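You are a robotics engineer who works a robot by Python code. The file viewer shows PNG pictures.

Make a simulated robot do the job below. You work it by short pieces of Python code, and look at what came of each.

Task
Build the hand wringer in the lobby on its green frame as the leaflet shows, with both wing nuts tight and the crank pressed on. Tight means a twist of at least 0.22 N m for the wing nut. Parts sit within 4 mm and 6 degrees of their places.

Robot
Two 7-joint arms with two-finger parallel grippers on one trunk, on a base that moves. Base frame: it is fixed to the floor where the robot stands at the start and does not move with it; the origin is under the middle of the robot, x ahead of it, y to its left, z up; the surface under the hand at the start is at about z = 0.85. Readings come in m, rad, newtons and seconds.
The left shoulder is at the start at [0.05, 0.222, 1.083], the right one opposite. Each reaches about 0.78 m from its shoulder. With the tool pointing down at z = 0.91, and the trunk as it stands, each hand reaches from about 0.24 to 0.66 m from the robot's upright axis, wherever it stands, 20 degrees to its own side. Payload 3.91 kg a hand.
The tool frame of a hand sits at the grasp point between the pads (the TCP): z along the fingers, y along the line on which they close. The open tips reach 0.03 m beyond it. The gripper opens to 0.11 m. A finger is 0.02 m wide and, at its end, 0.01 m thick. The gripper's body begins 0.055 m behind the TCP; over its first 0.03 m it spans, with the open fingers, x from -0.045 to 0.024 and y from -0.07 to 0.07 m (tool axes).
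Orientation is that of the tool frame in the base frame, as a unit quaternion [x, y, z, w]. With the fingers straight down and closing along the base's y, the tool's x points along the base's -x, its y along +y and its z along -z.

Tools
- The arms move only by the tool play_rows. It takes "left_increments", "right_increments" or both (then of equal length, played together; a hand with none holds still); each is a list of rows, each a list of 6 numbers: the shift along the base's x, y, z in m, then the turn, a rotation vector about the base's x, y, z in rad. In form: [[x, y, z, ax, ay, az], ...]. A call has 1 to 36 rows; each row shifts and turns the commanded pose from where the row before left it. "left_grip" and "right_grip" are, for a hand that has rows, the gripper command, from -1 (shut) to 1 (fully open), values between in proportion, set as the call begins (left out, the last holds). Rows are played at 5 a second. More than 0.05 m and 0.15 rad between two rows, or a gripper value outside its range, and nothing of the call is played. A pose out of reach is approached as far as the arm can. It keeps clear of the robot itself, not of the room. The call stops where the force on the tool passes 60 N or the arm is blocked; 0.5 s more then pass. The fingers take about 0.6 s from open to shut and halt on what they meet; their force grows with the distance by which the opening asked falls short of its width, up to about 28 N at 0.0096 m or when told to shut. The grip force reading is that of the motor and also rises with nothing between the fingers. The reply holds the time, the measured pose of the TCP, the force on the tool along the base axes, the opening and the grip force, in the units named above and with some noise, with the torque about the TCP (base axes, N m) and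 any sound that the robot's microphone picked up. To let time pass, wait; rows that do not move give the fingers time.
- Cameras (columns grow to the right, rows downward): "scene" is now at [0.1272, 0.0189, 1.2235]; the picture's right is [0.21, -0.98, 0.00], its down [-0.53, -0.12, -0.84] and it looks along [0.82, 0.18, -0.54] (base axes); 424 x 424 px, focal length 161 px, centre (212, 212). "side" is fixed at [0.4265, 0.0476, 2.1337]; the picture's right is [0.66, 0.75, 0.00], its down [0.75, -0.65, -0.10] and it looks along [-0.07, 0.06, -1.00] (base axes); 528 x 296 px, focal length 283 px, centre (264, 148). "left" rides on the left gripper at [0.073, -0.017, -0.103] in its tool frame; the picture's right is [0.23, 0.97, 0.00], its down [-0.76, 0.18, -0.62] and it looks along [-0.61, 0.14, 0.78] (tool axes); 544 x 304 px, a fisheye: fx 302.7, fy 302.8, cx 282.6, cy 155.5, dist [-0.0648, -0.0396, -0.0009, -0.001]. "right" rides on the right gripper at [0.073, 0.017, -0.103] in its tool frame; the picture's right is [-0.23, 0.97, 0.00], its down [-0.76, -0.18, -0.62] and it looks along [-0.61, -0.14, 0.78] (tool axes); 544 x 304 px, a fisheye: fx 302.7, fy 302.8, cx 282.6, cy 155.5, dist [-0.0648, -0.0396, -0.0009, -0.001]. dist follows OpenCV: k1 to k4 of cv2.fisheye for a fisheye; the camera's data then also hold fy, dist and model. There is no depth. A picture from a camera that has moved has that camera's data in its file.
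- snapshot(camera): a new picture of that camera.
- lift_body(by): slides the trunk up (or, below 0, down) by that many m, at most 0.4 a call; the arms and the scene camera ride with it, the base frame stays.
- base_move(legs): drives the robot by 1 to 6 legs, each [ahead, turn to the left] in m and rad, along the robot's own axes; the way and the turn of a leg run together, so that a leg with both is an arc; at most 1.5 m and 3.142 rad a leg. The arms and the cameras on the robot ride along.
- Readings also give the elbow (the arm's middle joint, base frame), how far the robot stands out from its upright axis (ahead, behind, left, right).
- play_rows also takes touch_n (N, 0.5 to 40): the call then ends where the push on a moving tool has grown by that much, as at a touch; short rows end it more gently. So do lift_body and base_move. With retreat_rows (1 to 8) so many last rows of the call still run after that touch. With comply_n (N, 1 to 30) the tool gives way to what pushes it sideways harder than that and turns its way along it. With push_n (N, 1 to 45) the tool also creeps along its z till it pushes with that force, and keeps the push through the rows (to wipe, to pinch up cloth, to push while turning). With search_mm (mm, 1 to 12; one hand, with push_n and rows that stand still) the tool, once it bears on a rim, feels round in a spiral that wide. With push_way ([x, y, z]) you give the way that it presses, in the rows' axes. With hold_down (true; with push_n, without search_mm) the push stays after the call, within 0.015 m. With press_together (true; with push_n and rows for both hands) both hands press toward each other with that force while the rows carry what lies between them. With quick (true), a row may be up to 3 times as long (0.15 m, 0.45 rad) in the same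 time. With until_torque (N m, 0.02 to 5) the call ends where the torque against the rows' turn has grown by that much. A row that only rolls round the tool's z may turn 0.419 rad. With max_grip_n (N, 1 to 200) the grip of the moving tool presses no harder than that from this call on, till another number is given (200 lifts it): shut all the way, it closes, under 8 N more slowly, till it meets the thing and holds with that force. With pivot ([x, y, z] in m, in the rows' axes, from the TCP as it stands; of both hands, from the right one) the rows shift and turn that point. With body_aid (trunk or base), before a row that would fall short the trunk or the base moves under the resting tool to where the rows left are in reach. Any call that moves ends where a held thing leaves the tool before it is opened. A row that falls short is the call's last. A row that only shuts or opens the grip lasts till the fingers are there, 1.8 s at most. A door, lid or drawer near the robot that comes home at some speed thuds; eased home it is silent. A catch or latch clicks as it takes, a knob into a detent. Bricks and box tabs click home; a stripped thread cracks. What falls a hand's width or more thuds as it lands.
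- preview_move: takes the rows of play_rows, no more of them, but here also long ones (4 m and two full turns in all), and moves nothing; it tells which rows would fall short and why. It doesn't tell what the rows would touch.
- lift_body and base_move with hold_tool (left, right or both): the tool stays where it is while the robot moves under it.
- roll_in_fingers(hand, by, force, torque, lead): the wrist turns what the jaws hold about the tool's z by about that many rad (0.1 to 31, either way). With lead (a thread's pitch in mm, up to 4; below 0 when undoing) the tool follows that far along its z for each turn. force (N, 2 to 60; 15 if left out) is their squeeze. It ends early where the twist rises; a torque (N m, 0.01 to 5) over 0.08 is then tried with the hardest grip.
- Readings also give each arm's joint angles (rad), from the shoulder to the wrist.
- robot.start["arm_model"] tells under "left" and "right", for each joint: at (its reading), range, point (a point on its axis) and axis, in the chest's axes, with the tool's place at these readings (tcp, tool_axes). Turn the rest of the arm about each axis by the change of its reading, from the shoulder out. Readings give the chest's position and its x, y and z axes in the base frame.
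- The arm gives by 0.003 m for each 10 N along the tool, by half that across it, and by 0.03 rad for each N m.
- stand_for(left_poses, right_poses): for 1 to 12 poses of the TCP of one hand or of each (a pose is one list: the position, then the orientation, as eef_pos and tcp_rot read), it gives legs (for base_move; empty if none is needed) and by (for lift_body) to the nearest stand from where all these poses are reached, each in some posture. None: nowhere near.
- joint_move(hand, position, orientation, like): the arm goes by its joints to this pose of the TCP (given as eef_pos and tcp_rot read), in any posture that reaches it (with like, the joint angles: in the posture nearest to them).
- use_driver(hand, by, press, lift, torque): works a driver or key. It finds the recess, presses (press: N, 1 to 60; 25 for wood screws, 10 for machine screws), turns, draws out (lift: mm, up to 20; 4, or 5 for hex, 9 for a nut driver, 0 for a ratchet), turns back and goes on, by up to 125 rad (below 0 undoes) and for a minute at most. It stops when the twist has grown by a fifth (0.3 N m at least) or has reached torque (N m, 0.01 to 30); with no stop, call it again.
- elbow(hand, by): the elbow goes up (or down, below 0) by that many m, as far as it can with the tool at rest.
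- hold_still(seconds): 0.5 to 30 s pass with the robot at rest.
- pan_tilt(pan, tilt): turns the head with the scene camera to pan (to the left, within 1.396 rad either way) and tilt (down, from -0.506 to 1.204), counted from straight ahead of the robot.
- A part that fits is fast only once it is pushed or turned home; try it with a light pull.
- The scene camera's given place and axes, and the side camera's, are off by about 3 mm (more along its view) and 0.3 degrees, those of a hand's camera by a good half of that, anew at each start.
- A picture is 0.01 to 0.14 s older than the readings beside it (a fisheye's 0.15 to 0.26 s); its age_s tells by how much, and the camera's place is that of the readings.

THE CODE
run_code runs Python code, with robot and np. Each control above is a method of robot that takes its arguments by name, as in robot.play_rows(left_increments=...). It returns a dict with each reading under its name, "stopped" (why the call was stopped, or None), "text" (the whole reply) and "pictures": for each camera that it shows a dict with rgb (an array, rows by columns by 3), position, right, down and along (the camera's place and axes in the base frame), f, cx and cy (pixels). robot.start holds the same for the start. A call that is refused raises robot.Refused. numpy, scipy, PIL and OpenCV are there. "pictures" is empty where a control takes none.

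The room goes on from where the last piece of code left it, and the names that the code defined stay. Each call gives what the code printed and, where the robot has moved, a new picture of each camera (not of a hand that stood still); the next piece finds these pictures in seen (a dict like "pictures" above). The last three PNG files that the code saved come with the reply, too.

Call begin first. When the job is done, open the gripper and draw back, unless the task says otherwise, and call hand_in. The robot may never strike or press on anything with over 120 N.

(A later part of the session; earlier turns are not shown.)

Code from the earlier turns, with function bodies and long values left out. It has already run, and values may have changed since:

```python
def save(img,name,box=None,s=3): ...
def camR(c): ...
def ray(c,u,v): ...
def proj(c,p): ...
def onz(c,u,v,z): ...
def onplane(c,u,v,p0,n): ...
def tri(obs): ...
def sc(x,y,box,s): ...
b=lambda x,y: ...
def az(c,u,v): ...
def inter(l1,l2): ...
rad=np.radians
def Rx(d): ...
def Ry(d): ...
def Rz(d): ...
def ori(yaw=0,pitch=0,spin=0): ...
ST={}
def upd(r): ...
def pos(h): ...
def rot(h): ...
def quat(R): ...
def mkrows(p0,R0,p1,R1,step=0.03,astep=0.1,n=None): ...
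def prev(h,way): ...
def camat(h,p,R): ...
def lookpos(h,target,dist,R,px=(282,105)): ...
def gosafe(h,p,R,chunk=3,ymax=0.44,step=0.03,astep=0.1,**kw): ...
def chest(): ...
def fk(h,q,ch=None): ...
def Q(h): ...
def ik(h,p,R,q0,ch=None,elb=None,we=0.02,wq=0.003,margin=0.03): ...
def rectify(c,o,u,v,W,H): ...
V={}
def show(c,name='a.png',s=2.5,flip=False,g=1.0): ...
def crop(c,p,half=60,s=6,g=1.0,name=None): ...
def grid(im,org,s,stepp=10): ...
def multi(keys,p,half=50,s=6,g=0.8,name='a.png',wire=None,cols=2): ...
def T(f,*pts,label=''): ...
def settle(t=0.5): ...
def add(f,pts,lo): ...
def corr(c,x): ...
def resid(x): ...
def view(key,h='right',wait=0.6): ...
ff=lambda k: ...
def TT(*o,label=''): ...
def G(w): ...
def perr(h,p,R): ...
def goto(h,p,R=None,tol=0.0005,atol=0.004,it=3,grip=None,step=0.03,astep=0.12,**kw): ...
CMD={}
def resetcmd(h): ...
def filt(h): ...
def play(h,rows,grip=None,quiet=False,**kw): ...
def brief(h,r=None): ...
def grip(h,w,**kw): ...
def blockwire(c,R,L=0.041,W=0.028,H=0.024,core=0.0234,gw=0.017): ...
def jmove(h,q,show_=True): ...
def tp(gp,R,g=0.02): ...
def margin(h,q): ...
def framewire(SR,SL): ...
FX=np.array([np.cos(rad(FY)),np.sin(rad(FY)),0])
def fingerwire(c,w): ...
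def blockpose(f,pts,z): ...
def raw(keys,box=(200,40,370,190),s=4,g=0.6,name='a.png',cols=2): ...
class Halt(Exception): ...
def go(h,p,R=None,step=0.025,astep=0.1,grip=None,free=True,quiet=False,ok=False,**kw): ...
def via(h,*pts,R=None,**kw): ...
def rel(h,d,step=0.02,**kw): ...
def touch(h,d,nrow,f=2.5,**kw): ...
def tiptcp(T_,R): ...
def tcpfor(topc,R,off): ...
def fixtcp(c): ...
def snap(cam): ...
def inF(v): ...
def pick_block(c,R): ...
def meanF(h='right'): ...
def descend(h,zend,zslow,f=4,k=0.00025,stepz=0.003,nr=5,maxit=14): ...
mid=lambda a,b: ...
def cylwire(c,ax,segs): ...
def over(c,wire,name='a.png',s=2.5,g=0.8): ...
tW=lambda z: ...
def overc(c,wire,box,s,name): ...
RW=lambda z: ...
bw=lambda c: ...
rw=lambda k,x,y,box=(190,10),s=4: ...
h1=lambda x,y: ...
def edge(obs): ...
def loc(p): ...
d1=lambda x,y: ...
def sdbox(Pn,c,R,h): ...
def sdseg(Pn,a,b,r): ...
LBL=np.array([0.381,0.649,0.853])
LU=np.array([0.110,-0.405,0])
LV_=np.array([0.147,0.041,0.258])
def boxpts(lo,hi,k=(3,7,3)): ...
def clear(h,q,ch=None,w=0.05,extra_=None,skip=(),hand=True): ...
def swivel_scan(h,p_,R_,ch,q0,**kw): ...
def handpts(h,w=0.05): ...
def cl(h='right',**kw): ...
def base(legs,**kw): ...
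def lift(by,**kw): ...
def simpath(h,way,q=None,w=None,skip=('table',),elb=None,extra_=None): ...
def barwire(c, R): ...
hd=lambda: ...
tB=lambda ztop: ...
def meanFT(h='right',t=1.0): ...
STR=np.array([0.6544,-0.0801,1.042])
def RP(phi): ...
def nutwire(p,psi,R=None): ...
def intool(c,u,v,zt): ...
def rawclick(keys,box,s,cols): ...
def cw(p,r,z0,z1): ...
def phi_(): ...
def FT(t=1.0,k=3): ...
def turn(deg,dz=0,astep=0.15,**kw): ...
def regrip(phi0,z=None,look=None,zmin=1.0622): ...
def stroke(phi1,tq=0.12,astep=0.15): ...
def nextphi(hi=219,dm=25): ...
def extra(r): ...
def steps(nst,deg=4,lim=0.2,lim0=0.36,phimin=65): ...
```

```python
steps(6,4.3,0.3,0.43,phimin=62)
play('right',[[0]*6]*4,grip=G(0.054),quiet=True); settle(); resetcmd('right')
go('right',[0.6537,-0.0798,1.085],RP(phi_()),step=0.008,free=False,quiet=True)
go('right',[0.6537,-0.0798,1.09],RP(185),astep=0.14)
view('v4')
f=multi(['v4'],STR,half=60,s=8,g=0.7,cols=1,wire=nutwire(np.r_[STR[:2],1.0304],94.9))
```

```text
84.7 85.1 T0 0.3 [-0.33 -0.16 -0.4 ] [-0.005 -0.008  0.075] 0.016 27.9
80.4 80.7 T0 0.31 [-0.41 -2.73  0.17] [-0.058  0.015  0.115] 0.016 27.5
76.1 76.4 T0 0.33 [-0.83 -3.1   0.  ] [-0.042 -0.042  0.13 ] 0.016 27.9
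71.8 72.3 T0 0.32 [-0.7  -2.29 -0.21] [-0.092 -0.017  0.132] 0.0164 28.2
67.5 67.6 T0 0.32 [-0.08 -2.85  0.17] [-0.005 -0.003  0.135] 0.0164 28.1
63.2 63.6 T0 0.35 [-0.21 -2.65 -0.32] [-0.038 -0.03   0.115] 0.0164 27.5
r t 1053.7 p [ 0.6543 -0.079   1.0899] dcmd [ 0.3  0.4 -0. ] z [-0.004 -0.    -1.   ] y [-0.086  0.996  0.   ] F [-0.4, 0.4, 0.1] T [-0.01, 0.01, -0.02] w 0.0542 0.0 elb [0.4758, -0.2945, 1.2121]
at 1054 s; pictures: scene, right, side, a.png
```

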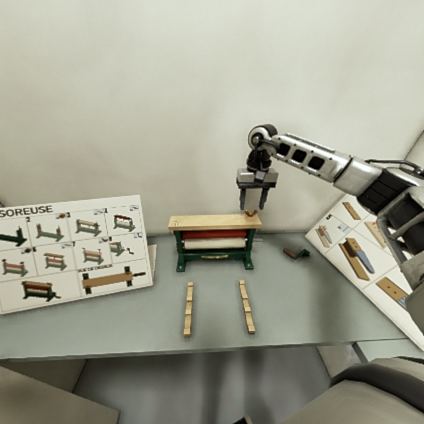

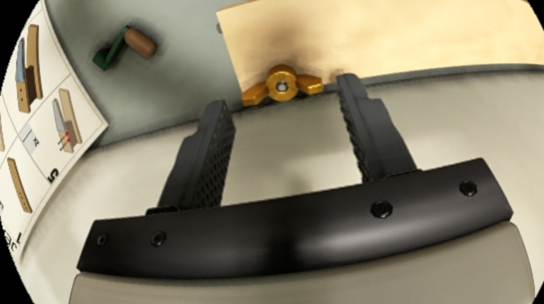

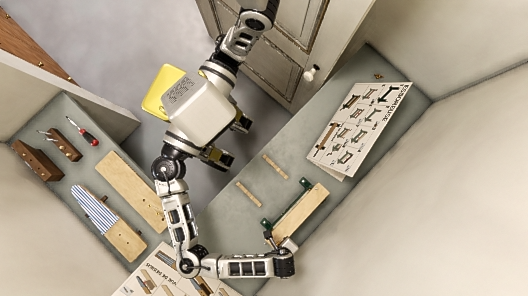

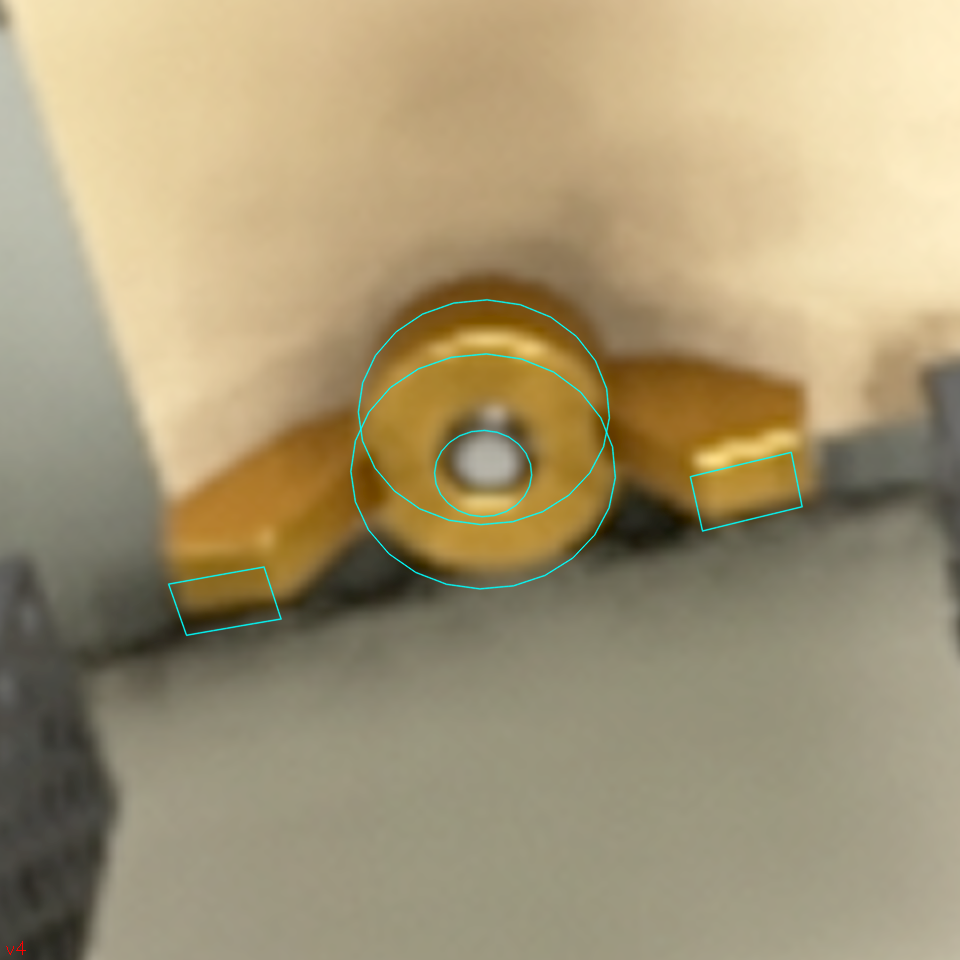

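```python
N2=np.array([0.4264,0.7473,0.85])
qL=Q('left')
def chs(x,y,th,z): return (np.array([x,y,z]),Rz(th))
q0=np.array([1.8,0.6,-1.6,1.0,-1.3,1.2,0.5])
for (x,y,th) in [(0.10,0.10,88),(0.102,0.15,88),(0.103,0.19,88),(0.103,0.19,80),(0.103,0.19,95),(0.104,0.22,88)]:
  for z in (1.21,1.13):
    ch=chs(x,y,th,z); out=[]
    for ez in (1.0,1.1,1.2,1.3,1.4):
        for ex in (0.3,0.45,0.6):
            q,e1,e2=ik('right',N2+[0,0,0.031],RP(25),q0,ch,elb=np.array([ex,0.5,ez]))
            q,e1,e2=ik('right',N2+[0,0,0.031],RP(25),q,ch)
            c_=clear('right',q,ch,w=0.04,skip=('table',)); out.append((c_[0][0] if e1<0.002 else -1,round(e1,3),c_[:3],fk('right',q,ch)[2][3].round(2),q.round(2)))
    out.sort(key=lambda t:-t[0])
    print((x,y,th,z),out[0],'| worst',out[-1][0],out[-1][3],'left',clear('left',qL,ch,skip=('table',))[:1])
```

```text
(0.1, 0.1, 88, 1.21) (-1, np.float64(0.031), [(-0.002, 'leaflet', 'hand'), (0.059, 'wallL', 'hand'), (0.062, 'door', 'fore')], array([0.37, 0.43, 1.14]), array([ 1.35,  0.2 , -1.72,  0.14, -1.41,  1.27,  1.04])) | worst -1 [0.37 0.43 1.14] left [(0.137, 'door', 'elbow')]
(0.1, 0.1, 88, 1.13) (-1, np.float64(0.021), [(0.001, 'leaflet', 'hand'), (0.049, 'wallL', 'hand'), (0.062, 'door', 'fore')], array([0.37, 0.43, 1.1 ]), array([ 1.48,  0.2 , -1.74,  0.14, -1.4 ,  1.42,  1.04])) | worst -1 [0.37 0.43 1.1 ] left [(0.137, 'door', 'elbow')]
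(0.102, 0.15, 88, 1.21) (0.022, np.float64(0.0), [(0.022, 'leaflet', 'hand'), (0.026, 'wallL', 'hand'), (0.084, 'door', 'elbow')], array([0.42, 0.47, 1.14]), array([ 1.35,  0.35, -1.68,  0.42, -1.48,  1.3 ,  1.18])) | worst 0.022 [0.42 0.47 1.16] left [(0.087, 'door', 'elbow')]
(0.102, 0.15, 88, 1.13) (0.022, np.float64(0.0), [(0.022, 'leaflet', 'hand'), (0.026, 'wallL', 'hand'), (0.11, 'door', 'elbow')], array([0.44, 0.47, 1.13]), array([ 1.61,  0.44, -2.04,  0.66, -1.18,  1.33,  1.27])) | worst 0.018 [0.45 0.46 1.11] left [(0.087, 'door', 'elbow')]
(0.103, 0.19, 88, 1.21) (0.022, np.float64(0.0), [(0.022, 'leaflet', 'hand'), (0.026, 'wallL', 'hand'), (0.132, 'door', 'upper')], array([0.48, 0.49, 1.19]), array([ 1.54,  0.55, -2.11,  0.92, -1.23,  1.12,  1.4 ])) | worst 0.013 [0.49 0.47 1.14] left [(0.048, 'door', 'elbow')]
(0.103, 0.19, 88, 1.13) (0.022, np.float64(0.0), [(0.022, 'leaflet', 'hand'), (0.026, 'wallL', 'hand'), (0.127, 'door', 'elbow')], array([0.47, 0.49, 1.19]), array([ 1.86,  0.5 , -2.47,  1.04, -0.91,  1.1 ,  1.36])) | worst -0.005 [0.5  0.47 1.1 ] left [(0.048, 'door', 'elbow')]
(0.103, 0.19, 80, 1.21) (0.022, np.float64(0.0), [(0.022, 'leaflet', 'hand'), (0.026, 'wallL', 'hand'), (0.108, 'door', 'elbow')], array([0.44, 0.47, 1.14]), array([ 1.35,  0.29, -1.65,  0.59, -1.57,  1.31,  1.27])) | worst 0.022 [0.44 0.48 1.17] left [(0.02, 'door', 'elbow')]
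(0.103, 0.19, 80, 1.13) (0.022, np.float64(0.0), [(0.022, 'leaflet', 'hand'), (0.026, 'wallL', 'hand'), (0.114, 'door', 'elbow')], array([0.45, 0.47, 1.15]), array([ 1.7 ,  0.3 , -2.26,  0.77, -0.99,  1.24,  1.29])) | worst 0.013 [0.47 0.46 1.1 ] left [(0.02, 'door', 'elbow')]
(0.103, 0.19, 95, 1.21) (0.022, np.float64(0.0), [(0.022, 'leaflet', 'hand'), (0.026, 'wallL', 'hand'), (0.119, 'door', 'upper')], array([0.48, 0.51, 1.23]), array([ 1.72,  0.69, -2.45,  1.11, -1.04,  0.95,  1.42])) | worst 0.009 [0.51 0.48 1.15] left [(0.076, 'door', 'elbow')]
(0.103, 0.19, 95, 1.13) (0.022, np.float64(0.0), [(0.022, 'leaflet', 'fore'), (0.026, 'wallL', 'hand'), (0.129, 'door', 'upper')], array([0.49, 0.5 , 1.2 ]), array([ 1.95,  0.71, -2.53,  1.22, -0.99,  1.06,  1.43])) | worst -0.02 [0.52 0.48 1.11] left [(0.076, 'door', 'elbow')]
(0.104, 0.22, 88, 1.21) (0.022, np.float64(0.0), [(0.022, 'leaflet', 'hand'), (0.026, 'wallL', 'hand'), (0.122, 'door', 'upper')], array([0.48, 0.52, 1.24]), array([ 1.73,  0.55, -2.47,  1.14, -1.02,  0.93,  1.44])) | worst -0.002 [0.52 0.48 1.14] left [(0.018, 'door', 'elbow')]
(0.104, 0.22, 88, 1.13) (0.022, np.float64(0.0), [(0.022, 'leaflet', 'hand'), (0.026, 'wallL', 'hand'), (0.13, 'door', 'upper')], array([0.49, 0.5 , 1.21]), array([ 1.95,  0.57, -2.53,  1.25, -0.94,  1.03,  1.44])) | worst -0.029 [0.53 0.48 1.1 ] left [(0.018, 'door', 'elbow')]
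at 1054 s; pictures: none, as the robot has not moved
```

```python
ch=chs(0.103,0.175,90,1.21)
for phi in (5,10,15,20,25,35,45,55):
    q,e1,e2=ik('right',N2+[0,0,0.031],RP(phi),np.array([1.54,0.55,-2.11,0.92,-1.23,1.12,1.4]),ch); print(phi,round(e1,4),clear('right',q,ch,w=0.04,skip=('table',))[:3])
way=[([0.64,-0.085,1.13],RP(185)),([0.58,-0.11,1.16],RP(110)),([0.493,-0.134,1.17],RP(29.6))]
simpath('right',way)
for p_,R_ in way: go('right',p_,R_,free=False,quiet=True)
settle(); brief('right')
for x,y,th in [(0.075,0.015,t) for t in (23,35,45,55,65,74)]+[(0.1,0.1,74),(0.1,0.1,82),(0.1,0.1,90),(0.1,0.175,90)]:
    ch=chs(x,y,th,ST['chest position'][2]); print(x,y,th,clear('right',Q('right'),ch,skip=('table',))[:2],clear('left',Q('left'),ch)[:1])
```

```text
5 0.0 [(0.022, 'leaflet', 'hand'), (0.032, 'wallL', 'hand'), (0.125, 'door', 'elbow')]
10 0.0 [(0.023, 'leaflet', 'hand'), (0.03, 'wallL', 'hand'), (0.125, 'door', 'elbow')]
15 0.0 [(0.025, 'leaflet', 'fore'), (0.028, 'wallL', 'hand'), (0.126, 'door', 'elbow')]
20 0.0 [(0.023, 'leaflet', 'hand'), (0.027, 'wallL', 'hand'), (0.126, 'door', 'elbow')]
25 0.0 [(0.022, 'leaflet', 'hand'), (0.026, 'wallL', 'hand'), (0.126, 'door', 'elbow')]
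35 0.0 [(0.02, 'leaflet', 'hand'), (0.026, 'wallL', 'hand'), (0.127, 'door', 'elbow')]
45 0.0 [(0.02, 'leaflet', 'hand'), (0.024, 'wallL', 'hand'), (0.127, 'door', 'elbow')]
55 0.0 [(0.011, 'wallL', 'hand'), (0.022, 'leaflet', 'hand'), (0.128, 'door', 'elbow')]
[ 0.64  -0.085  1.13 ] err 0.0 elb [ 0.47 -0.3   1.23] lim 6 0.12 worst (0.035, 'frame', 'hand') end [(0.055, 'frame', 'hand'), (0.066, 'wallB', 'wrist'), (0.233, 'leaflet2', 'elbow')]
[ 0.58 -0.11  1.16] err 0.0 elb [ 0.45 -0.34  1.24] lim 6 0.05 worst (0.058, 'frame', 'hand') end [(0.085, 'frame', 'hand'), (0.122, 'wallB', 'hand'), (0.211, 'leaflet2', 'elbow')]
[ 0.493 -0.134  1.17 ] err 0.0 elb [ 0.41 -0.39  1.24] lim 6 0.04 worst (0.086, 'frame', 'hand') end [(0.139, 'frame', 'hand'), (0.167, 'wallB', 'hand'), (0.187, 'leaflet2', 'elbow')]
r t 1062.2 p [ 0.4941 -0.1342  1.1698] dcmd [ 1.1 -0.2 -0.2] z [ 0.002  0.001 -1.   ] y [ 0.491 -0.871  0.001] F [0.2, 0.2, 0.1] T [-0.02, 0.01, 0.0] w 0.0542 0.1 elb [0.4087, -0.3853, 1.2521] 
0.075 0.015 23 [(0.136, 'frame', 'hand'), (0.165, 'wallB', 'hand')] [(0.131, 'door', 'elbow')]
0.075 0.015 35 [(0.11, 'frame', 'hand'), (0.141, 'wallB', 'hand')] [(0.121, 'door', 'elbow')]
0.075 0.015 45 [(0.104, 'frame', 'hand'), (0.138, 'wallB', 'hand')] [(0.122, 'door', 'elbow')]
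0.075 0.015 55 [(0.105, 'frame', 'hand'), (0.127, 'wallB', 'elbow')] [(0.131, 'door', 'elbow')]
0.075 0.015 65 [(0.099, 'wallB', 'elbow'), (0.112, 'frame', 'hand')] [(0.149, 'door', 'elbow')]
0.075 0.015 74 [(0.087, 'wallB', 'elbow'), (0.139, 'frame', 'elbow')] [(0.172, 'door', 'elbow')]
0.1 0.1 74 [(0.055, 'wallB', 'elbow'), (0.103, 'leaflet', 'hand')] [(0.092, 'door', 'elbow')]
0.1 0.1 82 [(0.055, 'wallB', 'elbow'), (0.106, 'leaflet', 'elbow')] [(0.117, 'door', 'elbow')]
0.1 0.1 90 [(0.065, 'wallB', 'elbow'), (0.079, 'leaflet', 'elbow')] [(0.146, 'door', 'elbow')]
0.1 0.175 90 [(0.059, 'wallB', 'elbow'), (0.061, 'door', 'hand')] [(0.072, 'door', 'elbow')]
at 1062 s; pictures: scene, right, side
```

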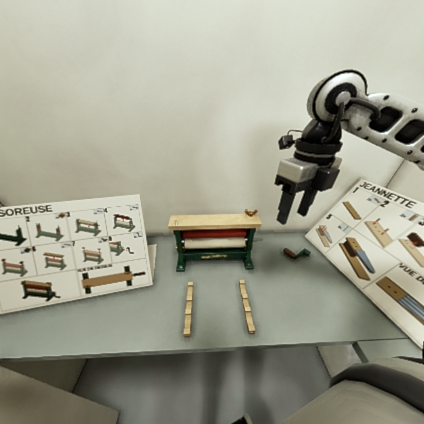

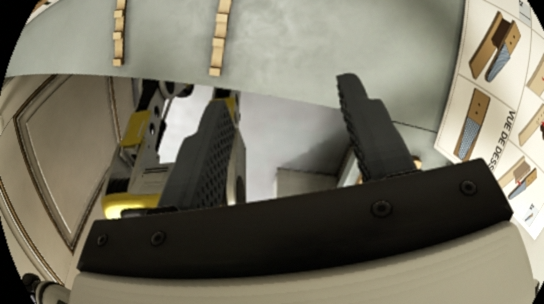

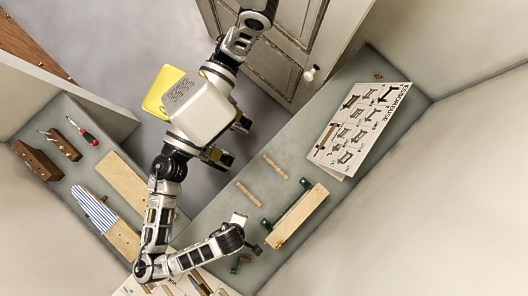

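```python
base([[0,rad(74)-hd()]]); base([[0.088,0]]); base([[0,rad(88)-hd()]])
upd(robot.pan_tilt(pan=-0.65,tilt=0.7))
print(ST['stands out'])
```

```text
base 0.072 0.0149 72.0 chest [0.0728, 0.0146, 1.2118] None
r t 1065.4 p [0.4574 0.2377 1.1694] dcmd [0. 0. 0.] z [ 0.004  0.001 -1.   ] y [ 0.982 -0.19   0.004] F [-0.3, -0.9, -0.6] T [0.02, -0.02, 0.02] w 0.0542 0.1 elb [0.5947, 0.0071, 1.2517] 
clear [(0.091, 'wallB', 'elbow'), (0.134, 'frame', 'hand'), (0.139, 'leaflet', 'hand')]
clear [(0.167, 'door', 'elbow'), (0.461, 'knob', 'upper'), (0.489, 'wallL', 'elbow')]
base 0.1027 0.1001 72.3 chest [0.1011, 0.0989, 1.2114] None
r t 1067.5 p [0.4854 0.3204 1.1675] dcmd [0. 0. 0.] z [ 0.004  0.001 -1.   ] y [ 0.982 -0.19   0.004] F [0.6, 0.8, -0.3] T [0.01, 0.02, 0.0] w 0.0542 0.2 elb [0.623, 0.0924, 1.2519] 
clear [(0.055, 'wallB', 'elbow'), (0.097, 'leaflet', 'hand'), (0.139, 'frame', 'elbow')]
clear [(0.088, 'door', 'elbow'), (0.393, 'knob', 'upper'), (0.407, 'wallL', 'elbow')]
base 0.103 0.0984 88.3 chest [0.1011, 0.099, 1.2114] None
r t 1069.9 p [0.4097 0.4197 1.1695] dcmd [0. 0. 0.] z [ 0.003  0.003 -1.   ] y [0.996 0.086 0.003] F [0.1, -0.6, 0.9] T [0.0, -0.04, 0.02] w 0.0542 0.0 elb [0.605, 0.2379, 1.2528] 
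clear [(0.061, 'wallB', 'elbow'), (0.082, 'leaflet', 'elbow'), (0.111, 'door', 'hand')]
clear [(0.141, 'door', 'elbow'), (0.442, 'knob', 'upper'), (0.463, 'wallL', 'elbow')]
[0.431, 0.293, 0.299, 0.564]
at 1071 s; pictures: scene, right, left, side
```

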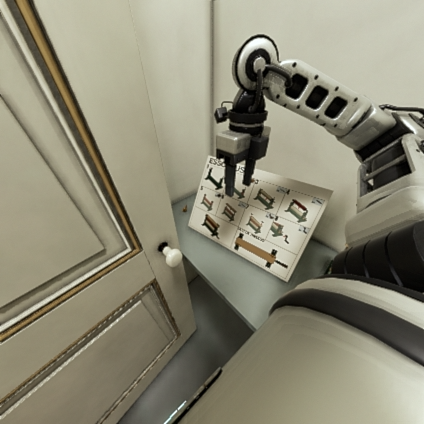

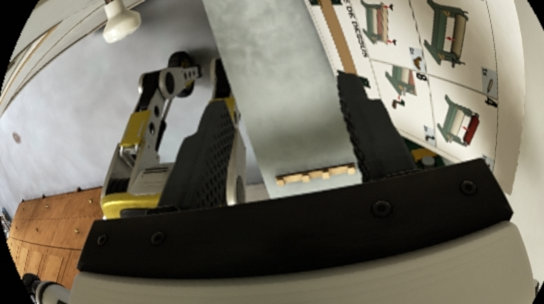

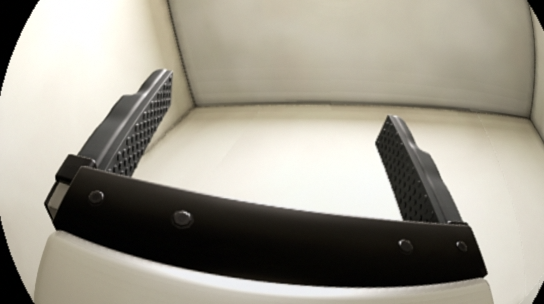

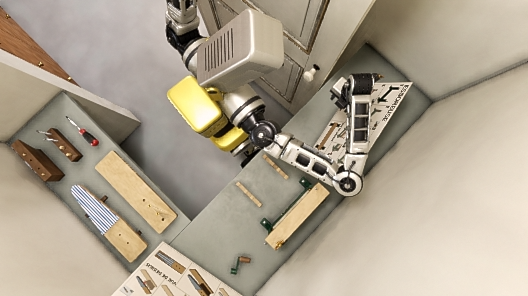

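```python
way=[([0.45,0.50,1.175],RP(70)),([0.45,0.60,1.175],RP(40))]
q=simpath('right',way)
ch=chs(0.103,0.175,88.3,1.21); print(clear('right',q,ch,skip=('table',))[:3],clear('left',Q('left'),ch)[:1])
for p_,R_ in way: go('right',p_,R_,free=False,quiet=True)
settle(); brief('right'); cl()
base([[0.075,0]])
```

```text
[0.45  0.5   1.175] err 0.0 elb [0.59 0.27 1.26] lim 6 0.08 worst (0.063, 'wallB', 'elbow') end [(0.073, 'wallB', 'elbow'), (0.087, 'leaflet', 'elbow'), (0.114, 'door', 'hand')]
[0.45  0.6   1.175] err 0.0 elb [0.54 0.34 1.28] lim 6 0.13 worst (0.078, 'leaflet', 'hand') end [(0.078, 'leaflet', 'hand'), (0.118, 'wallB', 'elbow'), (0.126, 'door', 'wrist')]
[(0.06, 'leaflet', 'hand'), (0.1, 'wallL', 'hand'), (0.11, 'wallB', 'elbow')] [(0.066, 'door', 'elbow')]
r t 1074.6 p [0.4498 0.5987 1.1716] dcmd [-0.2 -1.3 -3.4] z [ 0.001  0.003 -1.   ] y [ 0.648 -0.762 -0.001] F [0.0, -0.3, 0.2] T [0.02, 0.01, 0.03] w 0.0542 0.1 elb [0.5406, 0.3396, 1.275] 
clear [(0.077, 'leaflet', 'hand'), (0.118, 'wallB', 'elbow'), (0.127, 'door', 'wrist')]
base 0.102 0.1725 88.2 chest [0.1032, 0.1736, 1.2127] None
r t 1076.7 p [0.4519 0.6757 1.1724] dcmd [0. 0. 0.] z [-0.001  0.002 -1.   ] y [ 0.646 -0.763 -0.002] F [0.6, 0.5, 0.4] T [0.0, -0.02, 0.01] w 0.0542 0.1 elb [0.5432, 0.415, 1.2726] 
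clear [(0.057, 'leaflet', 'hand'), (0.101, 'wallL', 'hand'), (0.109, 'wallB', 'elbow')]
clear [(0.065, 'door', 'elbow'), (0.387, 'wallL', 'elbow'), (0.401, 'knob', 'upper')]
at 1077 s; pictures: scene, right, left, side
```

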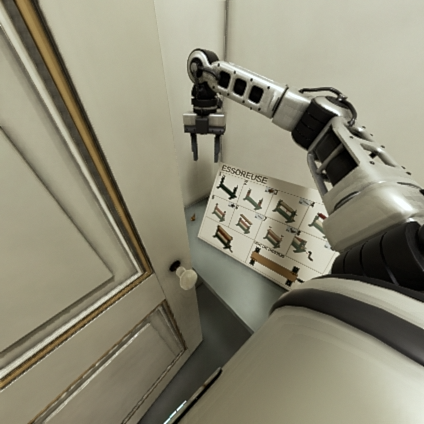

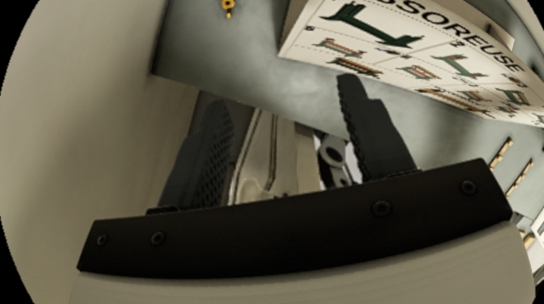

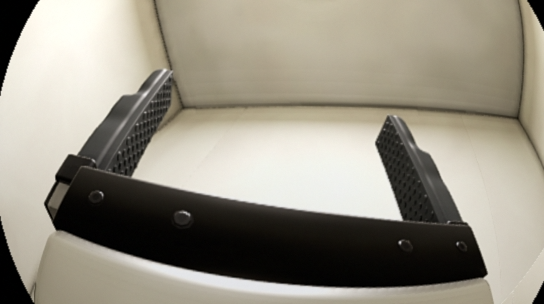

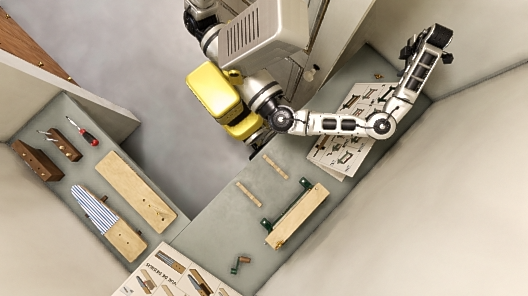

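```python
view('m0')
way=[([0.43,0.745,1.16],RP(25)),([0.4264,0.7473,1.05],RP(25)),([0.4264,0.7473,0.95],RP(25)),([0.4264,0.7473,0.881],RP(25))]
simpath('right',way,w=0.04)
go('right',*way[0],grip=G(0.04)); view('m1')
go('right',[0.43,0.745,1.16],ori(25,20,-180)); view('m2'); cl()
Wl=[np.array([LBL,LBL+LU,LBL+LU+LV_,LBL+LV_,LBL]),np.array([[0.27,0.823,0.85]+FX*t for t in (0,0.2,0.5)])]+nutwire(N2,35)
over(V['m2'],Wl)
```

```text
[0.43  0.745 1.16 ] err 0.0 elb [0.47 0.47 1.28] lim 6 0.19 worst (0.029, 'wallL', 'hand') end [(0.029, 'wallL', 'hand'), (0.081, 'leaflet', 'hand'), (0.135, 'door', 'elbow')]
[0.426 0.747 1.05 ] err 0.0 elb [0.49 0.47 1.23] lim 6 0.4 worst (0.026, 'wallL', 'hand') end [(0.026, 'wallL', 'hand'), (0.047, 'leaflet', 'hand'), (0.145, 'door', 'fore')]
[0.426 0.747 0.95 ] err 0.0 elb [0.48 0.47 1.18] lim 6 0.59 worst (0.026, 'wallL', 'hand') end [(0.026, 'wallL', 'hand'), (0.027, 'leaflet', 'hand'), (0.142, 'door', 'fore')]
[0.426 0.747 0.881] err 0.0 elb [0.47 0.47 1.15] lim 6 0.72 worst (0.02, 'leaflet', 'fore') end [(0.02, 'leaflet', 'fore'), (0.026, 'wallL', 'hand'), (0.129, 'door', 'elbow')]
r t 1078.9 p [0.4331 0.7422 1.16  ] dcmd [ 1.5 -1.4 -0. ] z [ 0.002  0.002 -1.   ] y [ 0.422 -0.907 -0.002] F [0.0, -0.7, -0.1] T [0.02, 0.0, -0.02] w 0.0403 0.0 elb [0.4778, 0.4671, 1.2757] 
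r t 1081.1 p [0.4306 0.7457 1.161 ] dcmd [0.4 0.5 0.7] z [ 0.311  0.145 -0.939] y [ 0.422 -0.906 -0.001] F [-0.7, -0.5, 0.4] T [0.0, 0.03, 0.0] w 0.0403 0.1 elb [0.4878, 0.4589, 1.2841] 
clear [(0.036, 'wallL', 'hand'), (0.077, 'leaflet', 'hand'), (0.108, 'door', 'fore')]
at 1082 s; pictures: scene, right, side, a.png
```

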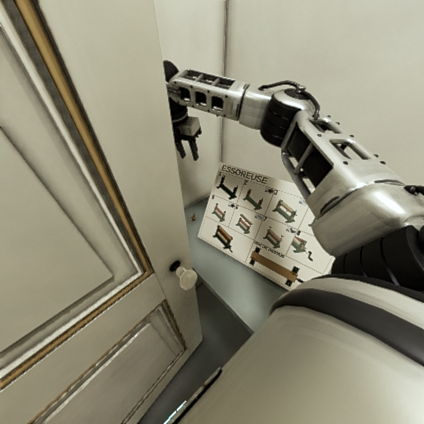

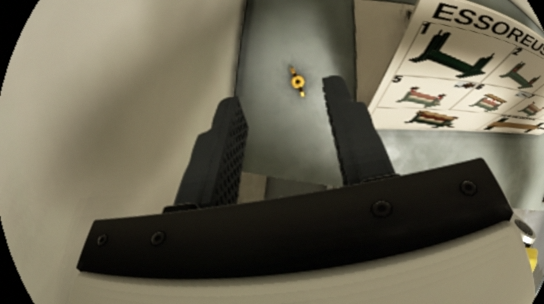

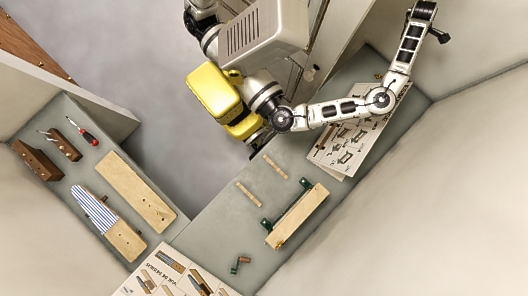

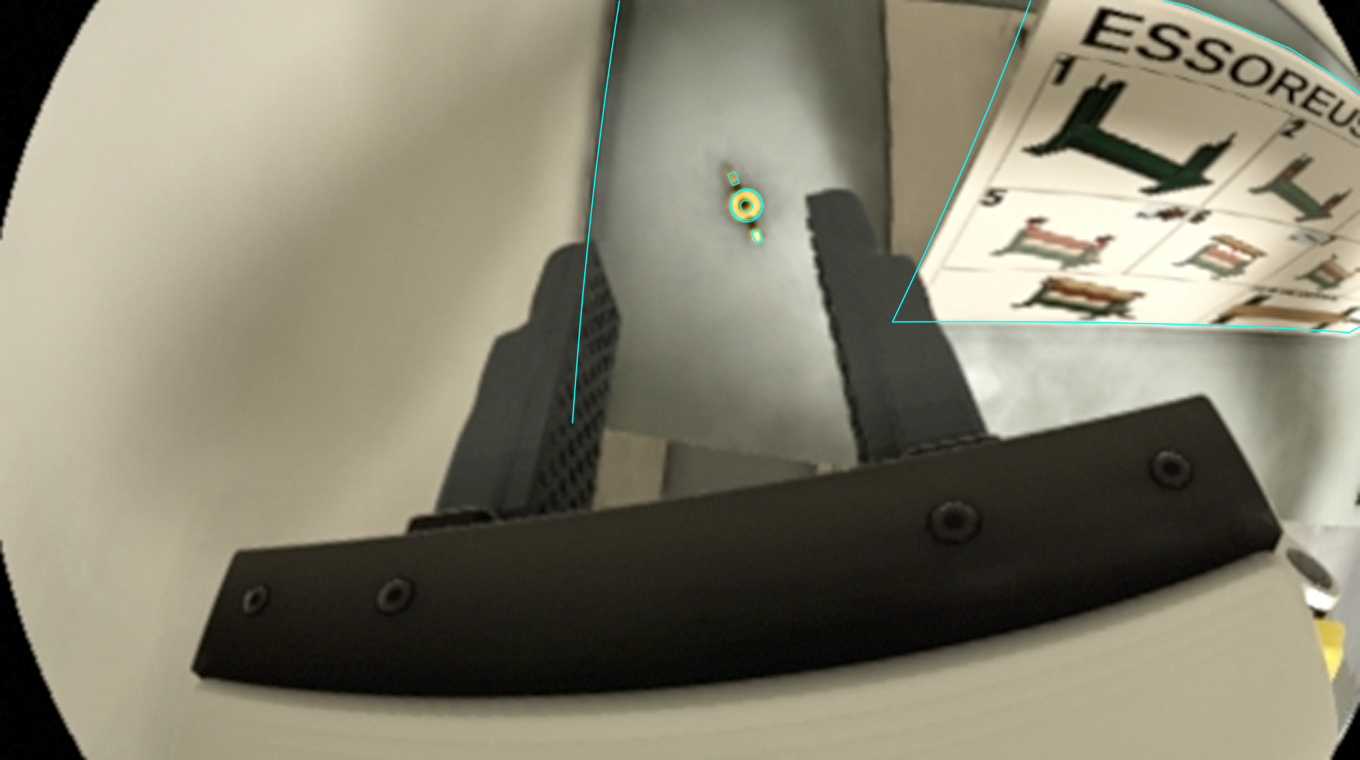

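```python
go('right',[0.4264,0.7473,1.13],RP(22)); cl()
for z in (1.06,1.0,0.96):
    go('right',[0.4264,0.7473,z],RP(22),step=0.015); c_=clear('right',Q('right'),w=0.04,skip=('table',)); print(c_[:3])
    if c_[0][0]<0.018: break
view('m3')
r=upd(robot.elbow(hand='right',by=0.04)); extra(r); settle(); resetcmd('right'); brief('right'); cl(skip=('table',))
simpath('right',[([0.4264,0.7473,0.881],RP(22))],w=0.04)
f=multi(['m3'],N2+[0,0,0.01],half=45,s=10,g=0.6,cols=1,wire=nutwire(N2,35))
```

```text
r t 1083.5 p [0.4265 0.7484 1.1302] dcmd [0.1 0.8 0.1] z [ 0.    -0.002 -1.   ] y [ 0.377 -0.926  0.002] F [0.6, 0.5, 1.0] T [0.02, -0.01, -0.01] w 0.0403 0.1 elb [0.477, 0.4711, 1.262] 
clear [(0.026, 'wallL', 'hand'), (0.075, 'leaflet', 'hand'), (0.137, 'door', 'fore')]
r t 1085.3 p [0.4236 0.7486 1.0579] dcmd [-2.2  1.  -1.7] z [ 0.    -0.002 -1.   ] y [ 0.377 -0.926  0.002] F [0.3, -0.1, -0.6] T [-0.01, 0.02, -0.02] w 0.0403 0.1 elb [0.4879, 0.4684, 1.2331] 
[(0.025, 'wallL', 'hand'), (0.052, 'leaflet', 'hand'), (0.143, 'door', 'fore')]
r t 1087.0 p [0.4271 0.7483 0.9993] dcmd [ 0.6  0.8 -0.6] z [ 0.    -0.002 -1.   ] y [ 0.377 -0.926  0.002] F [0.1, -0.5, 0.4] T [-0.01, 0.02, -0.03] w 0.0403 0.0 elb [0.49, 0.4664, 1.2041] 
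[(0.026, 'wallL', 'hand'), (0.031, 'leaflet', 'hand'), (0.145, 'door', 'fore')]
r t 1088.5 p [0.4272 0.7466 0.9613] dcmd [ 0.6 -0.6  1. ] z [ 0.    -0.002 -1.   ] y [ 0.377 -0.926  0.002] F [0.9, 0.2, 0.5] T [0.0, 0.03, 0.0] w 0.0403 0.1 elb [0.4865, 0.4687, 1.1848] 
[(0.027, 'wallL', 'hand'), (0.028, 'leaflet', 'hand'), (0.143, 'door', 'fore')]
r t 1090.8 p [0.4284 0.7472 0.9609] dcmd [0. 0. 0.] z [ 0.    -0.002 -1.   ] y [ 0.377 -0.926  0.002] F [-0.4, -0.6, 0.1] T [0.03, 0.01, -0.02] w 0.0403 0.1 elb [0.4832, 0.4724, 1.219] 
clear [(0.027, 'wallL', 'hand'), (0.029, 'leaflet', 'hand'), (0.14, 'door', 'fore')]
[0.426 0.747 0.881] err 0.0 elb [0.46 0.48 1.17] lim 3 0.59 worst (0.023, 'leaflet', 'hand') end [(0.023, 'leaflet', 'hand'), (0.027, 'wallL', 'hand'), (0.122, 'door', 'elbow')]
at 1091 s; pictures: scene, right, side, a.png
```

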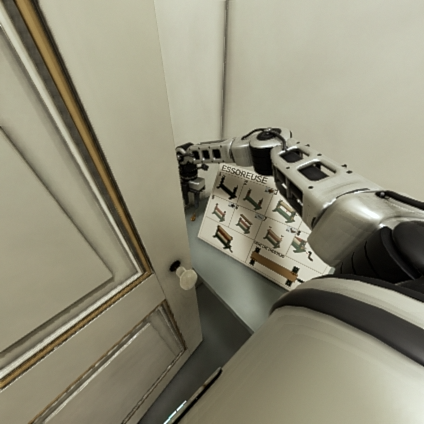

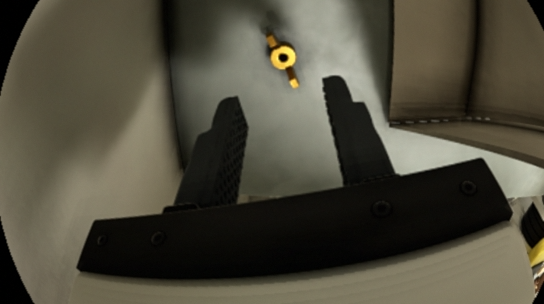

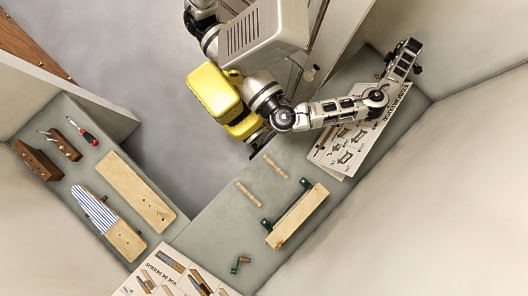

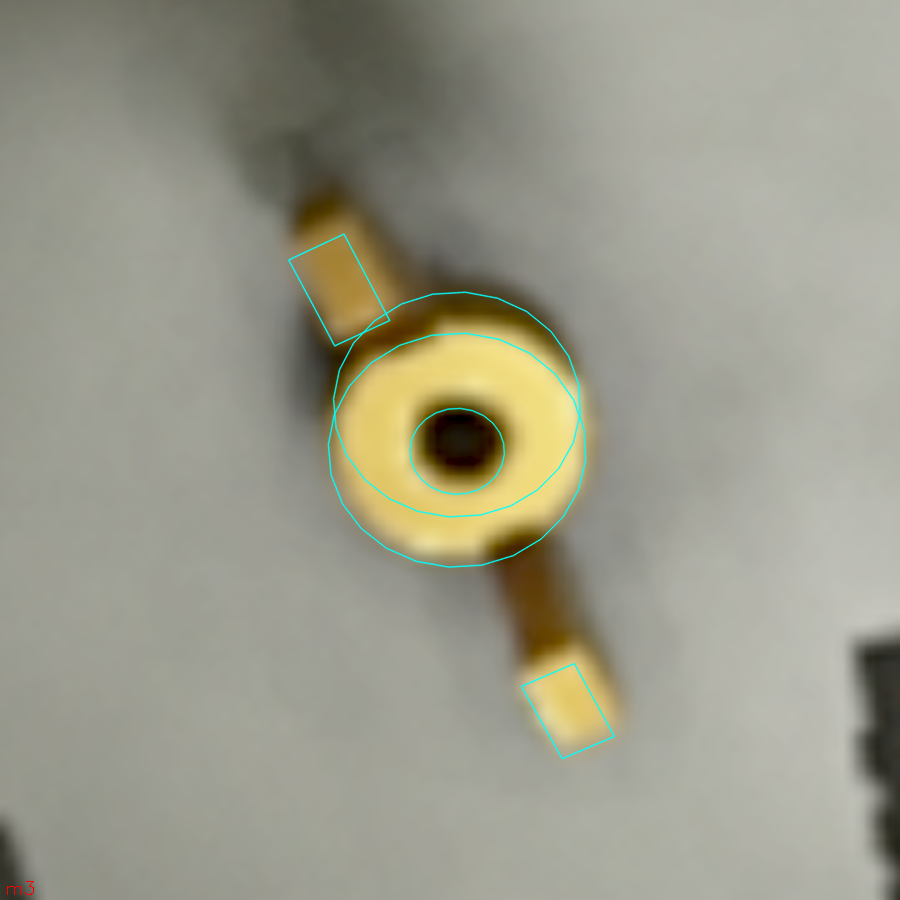

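```python
go('right',[0.4272,0.7473,0.925],RP(22),step=0.01,touch_n=4); cl(skip=('table',))
go('right',[0.4272,0.7473,0.888],RP(22),step=0.008,touch_n=4); cl(skip=('table',))
st=touch('right',[0,0,-0.001],11,f=2.0); resetcmd('right'); cl(skip=('table',))
c=view('m4')
f=multi(['m4'],N2+[0,0,0.01],half=60,s=8,g=0.6,cols=1,wire=nutwire(N2,35))
print(c['tcp'])
```

```text
r t 1093.3 p [0.4244 0.7455 0.9234] dcmd [-1.4 -0.9 -0.8] z [ 0.002 -0.002 -1.   ] y [ 0.371 -0.929  0.002] F [0.9, 0.6, 0.5] T [-0.01, 0.02, -0.02] w 0.0403 0.0 elb [0.4757, 0.4728, 1.1999] 
clear [(0.025, 'leaflet', 'hand'), (0.028, 'wallL', 'hand'), (0.136, 'door', 'elbow')]
r t 1095.6 p [0.4262 0.7476 0.8883] dcmd [-0.7  0.2  0.2] z [ 0.002 -0.002 -1.   ] y [ 0.371 -0.929  0.002] F [0.0, 0.8, -0.5] T [-0.02, -0.02, 0.03] w 0.0403 0.0 elb [0.4623, 0.4788, 1.1772] 
clear [(0.022, 'leaflet', 'hand'), (0.027, 'wallL', 'hand'), (0.125, 'door', 'elbow')]
  >>    stopped in row 10 (right hand): the force on the tool changed by as much as was asked; the commanded pose now lies on the row's line, as far along as the tool got
r t 1098.7 p [0.4266 0.7468 0.8796] dcmd [-0.6 -1.6  0.3] z [ 0.002 -0.002 -1.   ] y [ 0.371 -0.929  0.002] F [0.4, 1.2, -0.9] T [0.0, 0.0, 0.02] w 0.0403 0.7 elb [0.4625, 0.4794, 1.1771] 
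clear [(0.022, 'leaflet', 'hand'), (0.028, 'wallL', 'hand'), (0.123, 'door', 'elbow')]
[0.4264 0.7472 0.8793]
at 1099 s; pictures: scene, right, side, a.png
```

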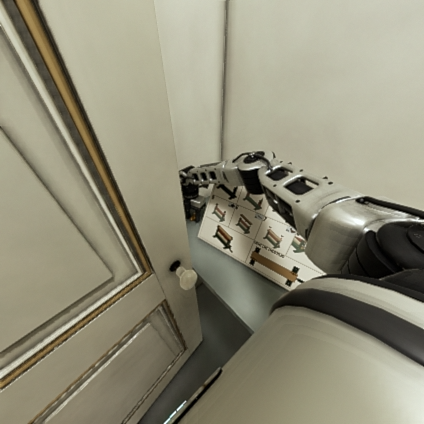

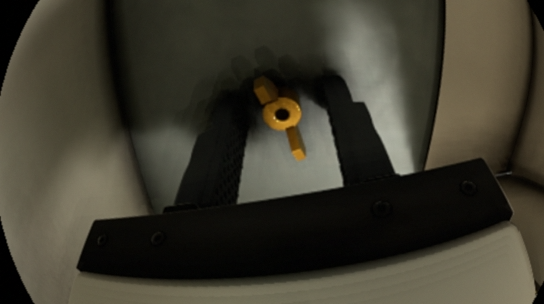

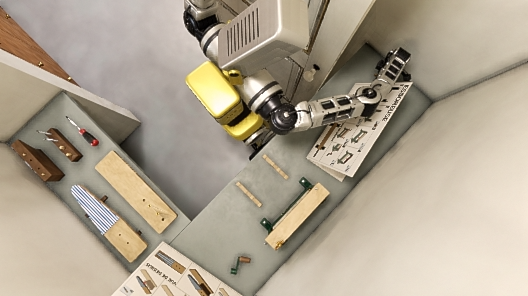

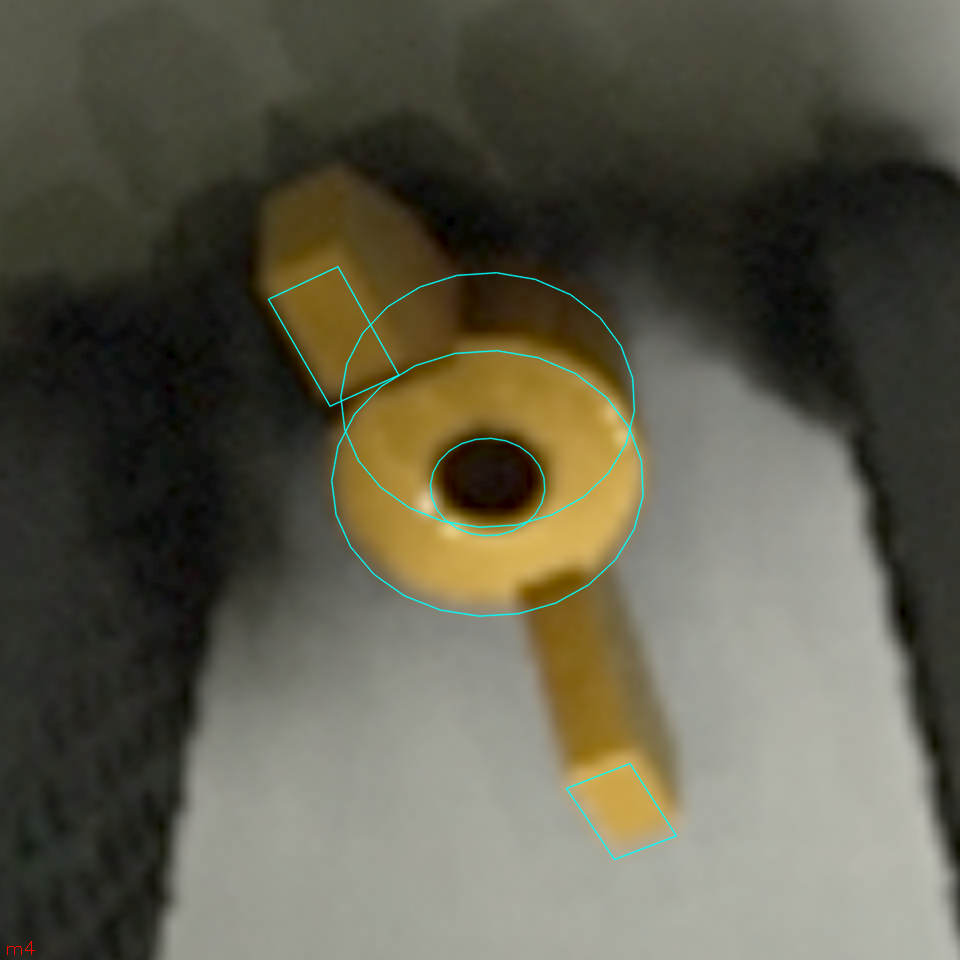

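```python
o=intool(*f(492,476),0.0201); print(o*1000)
R=CMD['right'][1]
rel('right',R[:,0]*(o[0])+R[:,1]*(o[1]-0.0005)+[0,0,0.0006])
play('right',[[0]*6]*2,grip=G(0.024),quiet=True); grip('right',0)
c=view('m5')
rel('right',[0,0,0.012],step=0.004)
c=view('m6',wait=2.0)
print(FT(), ST['right_gripper_width'])
raw(['m4','m5','m6'],box=(230,60,340,180),s=5,g=0.55,cols=3)
```

```text
[ 0.2835  0.2492 20.1   ]
r t 1100.0 p [0.4268 0.7469 0.8796] dcmd [ 0.  -0.1 -0.3] z [ 0.002 -0.002 -1.   ] y [ 0.371 -0.929  0.002] F [-0.5, -0.1, -0.6] T [0.0, 0.0, 0.01] w 0.0403 0.1 elb [0.4625, 0.4794, 1.1771] 
r t 1102.1 p [0.4275 0.7476 0.8794] dcmd [ 0.7  0.6 -0.5] z [-0.004  0.001 -1.   ] y [ 0.369 -0.929 -0.003] F [0.2, 0.3, -0.3] T [-0.01, 0.02, -0.01] w 0.0161 28.4 elb [0.4622, 0.4786, 1.1738] 
r t 1104.3 p [0.4257 0.7484 0.8922] dcmd [-0.7  0.9  0.2] z [-0.003  0.004 -1.   ] y [ 0.369 -0.929 -0.004] F [-0.3, 0.1, -0.3] T [0.0, 0.02, -0.01] w 0.0161 27.6 elb [0.4669, 0.4799, 1.1835] 
(array([-0.05,  0.16, -0.4 ]), array([0.02 , 0.013, 0.01 ])) 0.0161
at 1108 s; pictures: scene, right, side, a.png
```

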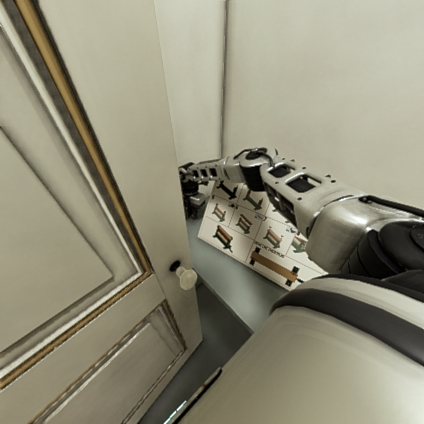

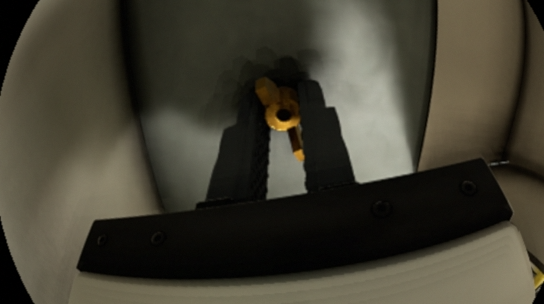

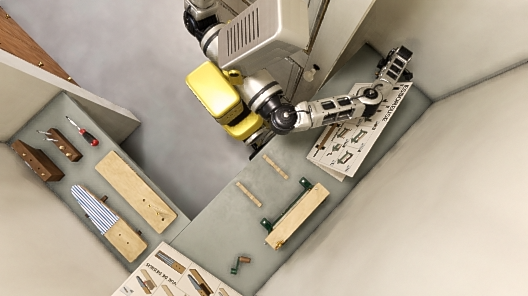

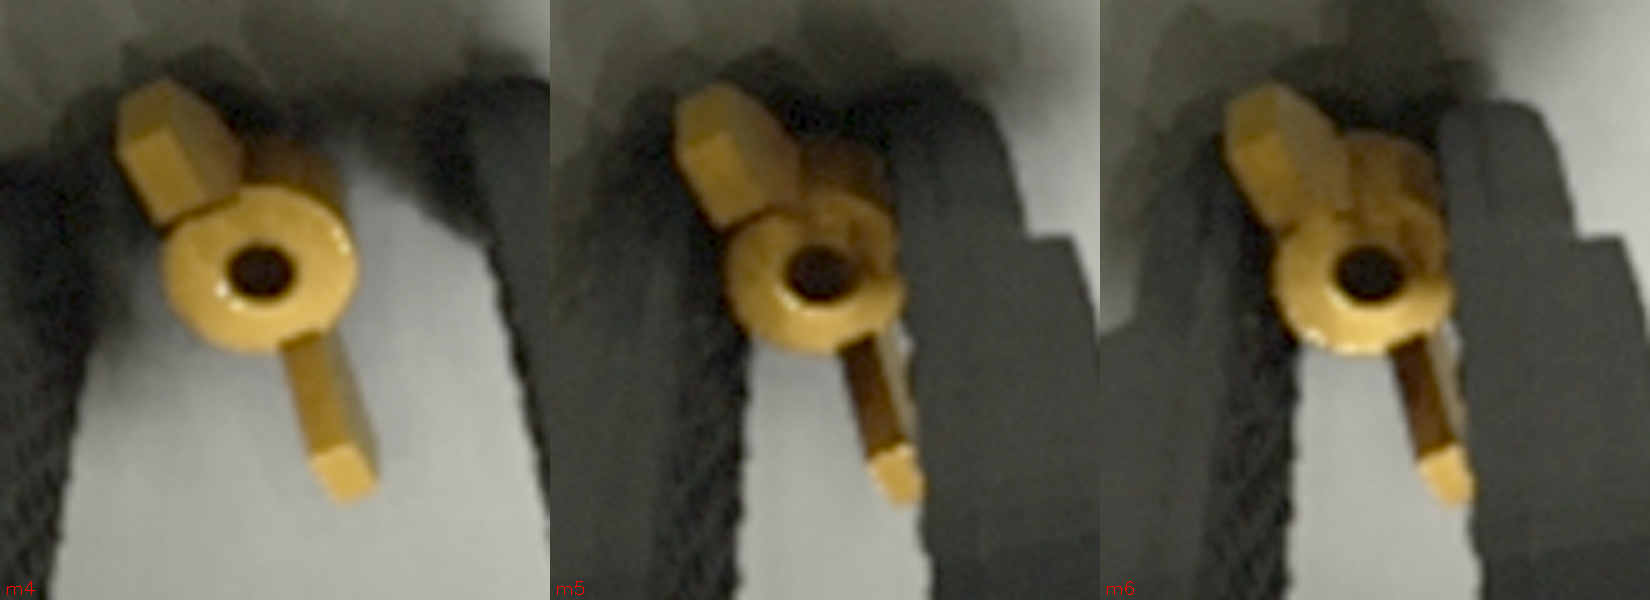

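```python
for z in (0.95,1.03,1.16):
    go('right',[0.4264,0.7473,z],RP(22),step=0.015,quiet=True); c_=clear('right',Q('right'),w=0.02,skip=('table',)); print(c_[:2])
go('right',[0.45,0.675,1.175],RP(40),step=0.015); cl()
base([[-0.075,0]])
way=[([0.45,0.50,1.175],RP(70)),([0.41,0.42,1.17],RP(95))]
simpath('right',way)
for p_,R_ in way: go('right',p_,R_,step=0.02,free=False,quiet=True)
settle(); brief('right'); cl()
```

```text
[(0.026, 'leaflet', 'hand'), (0.028, 'wallL', 'hand')]
[(0.026, 'wallL', 'hand'), (0.039, 'leaflet', 'hand')]
[(0.026, 'wallL', 'hand'), (0.094, 'leaflet', 'hand')]
r t 1116.9 p [0.4498 0.6746 1.176 ] dcmd [-0.2 -0.3  0.8] z [ 0.  0. -1.] y [ 0.645 -0.765  0.   ] F [0.7, 0.5, -0.2] T [-0.03, -0.01, 0.0] w 0.0161 28.1 elb [0.5391, 0.4056, 1.3131] 
clear [(0.068, 'leaflet', 'hand'), (0.103, 'wallL', 'hand'), (0.114, 'wallB', 'elbow')]
base 0.1007 0.0979 88.3 chest [0.1003, 0.097, 1.2117] None
r t 1119.0 p [0.4485 0.5983 1.1744] dcmd [0. 0. 0.] z [ 0.  0. -1.] y [ 0.646 -0.763  0.   ] F [-1.0, -0.9, 0.0] T [0.01, 0.01, -0.02] w 0.0161 27.5 elb [0.536, 0.3264, 1.3099] 
clear [(0.088, 'leaflet', 'hand'), (0.122, 'door', 'wrist'), (0.124, 'wallB', 'elbow')]
clear [(0.141, 'door', 'elbow'), (0.444, 'knob', 'upper'), (0.464, 'wallL', 'elbow')]
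[0.45  0.5   1.175] err 0.0 elb [0.59 0.26 1.29] lim 6 0.2 worst (0.077, 'wallB', 'elbow') end [(0.077, 'wallB', 'elbow'), (0.104, 'leaflet', 'hand'), (0.114, 'door', 'hand')]
[0.41 0.42 1.17] err 0.0 elb [0.6  0.22 1.28] lim 6 0.17 worst (0.064, 'wallB', 'elbow') end [(0.064, 'wallB', 'elbow'), (0.109, 'leaflet', 'elbow'), (0.111, 'door', 'hand')]
r t 1122.6 p [0.4067 0.4186 1.1719] dcmd [-3.3 -1.4  1.9] z [ 0.  0. -1.] y [0.997 0.079 0.   ] F [-0.5, 0.0, -0.6] T [0.01, 0.0, 0.01] w 0.0161 28.4 elb [0.6055, 0.2229, 1.2806] 
clear [(0.063, 'wallB', 'elbow'), (0.11, 'leaflet', 'elbow'), (0.111, 'door', 'hand')]
at 1123 s; pictures: scene, right, left, side
```

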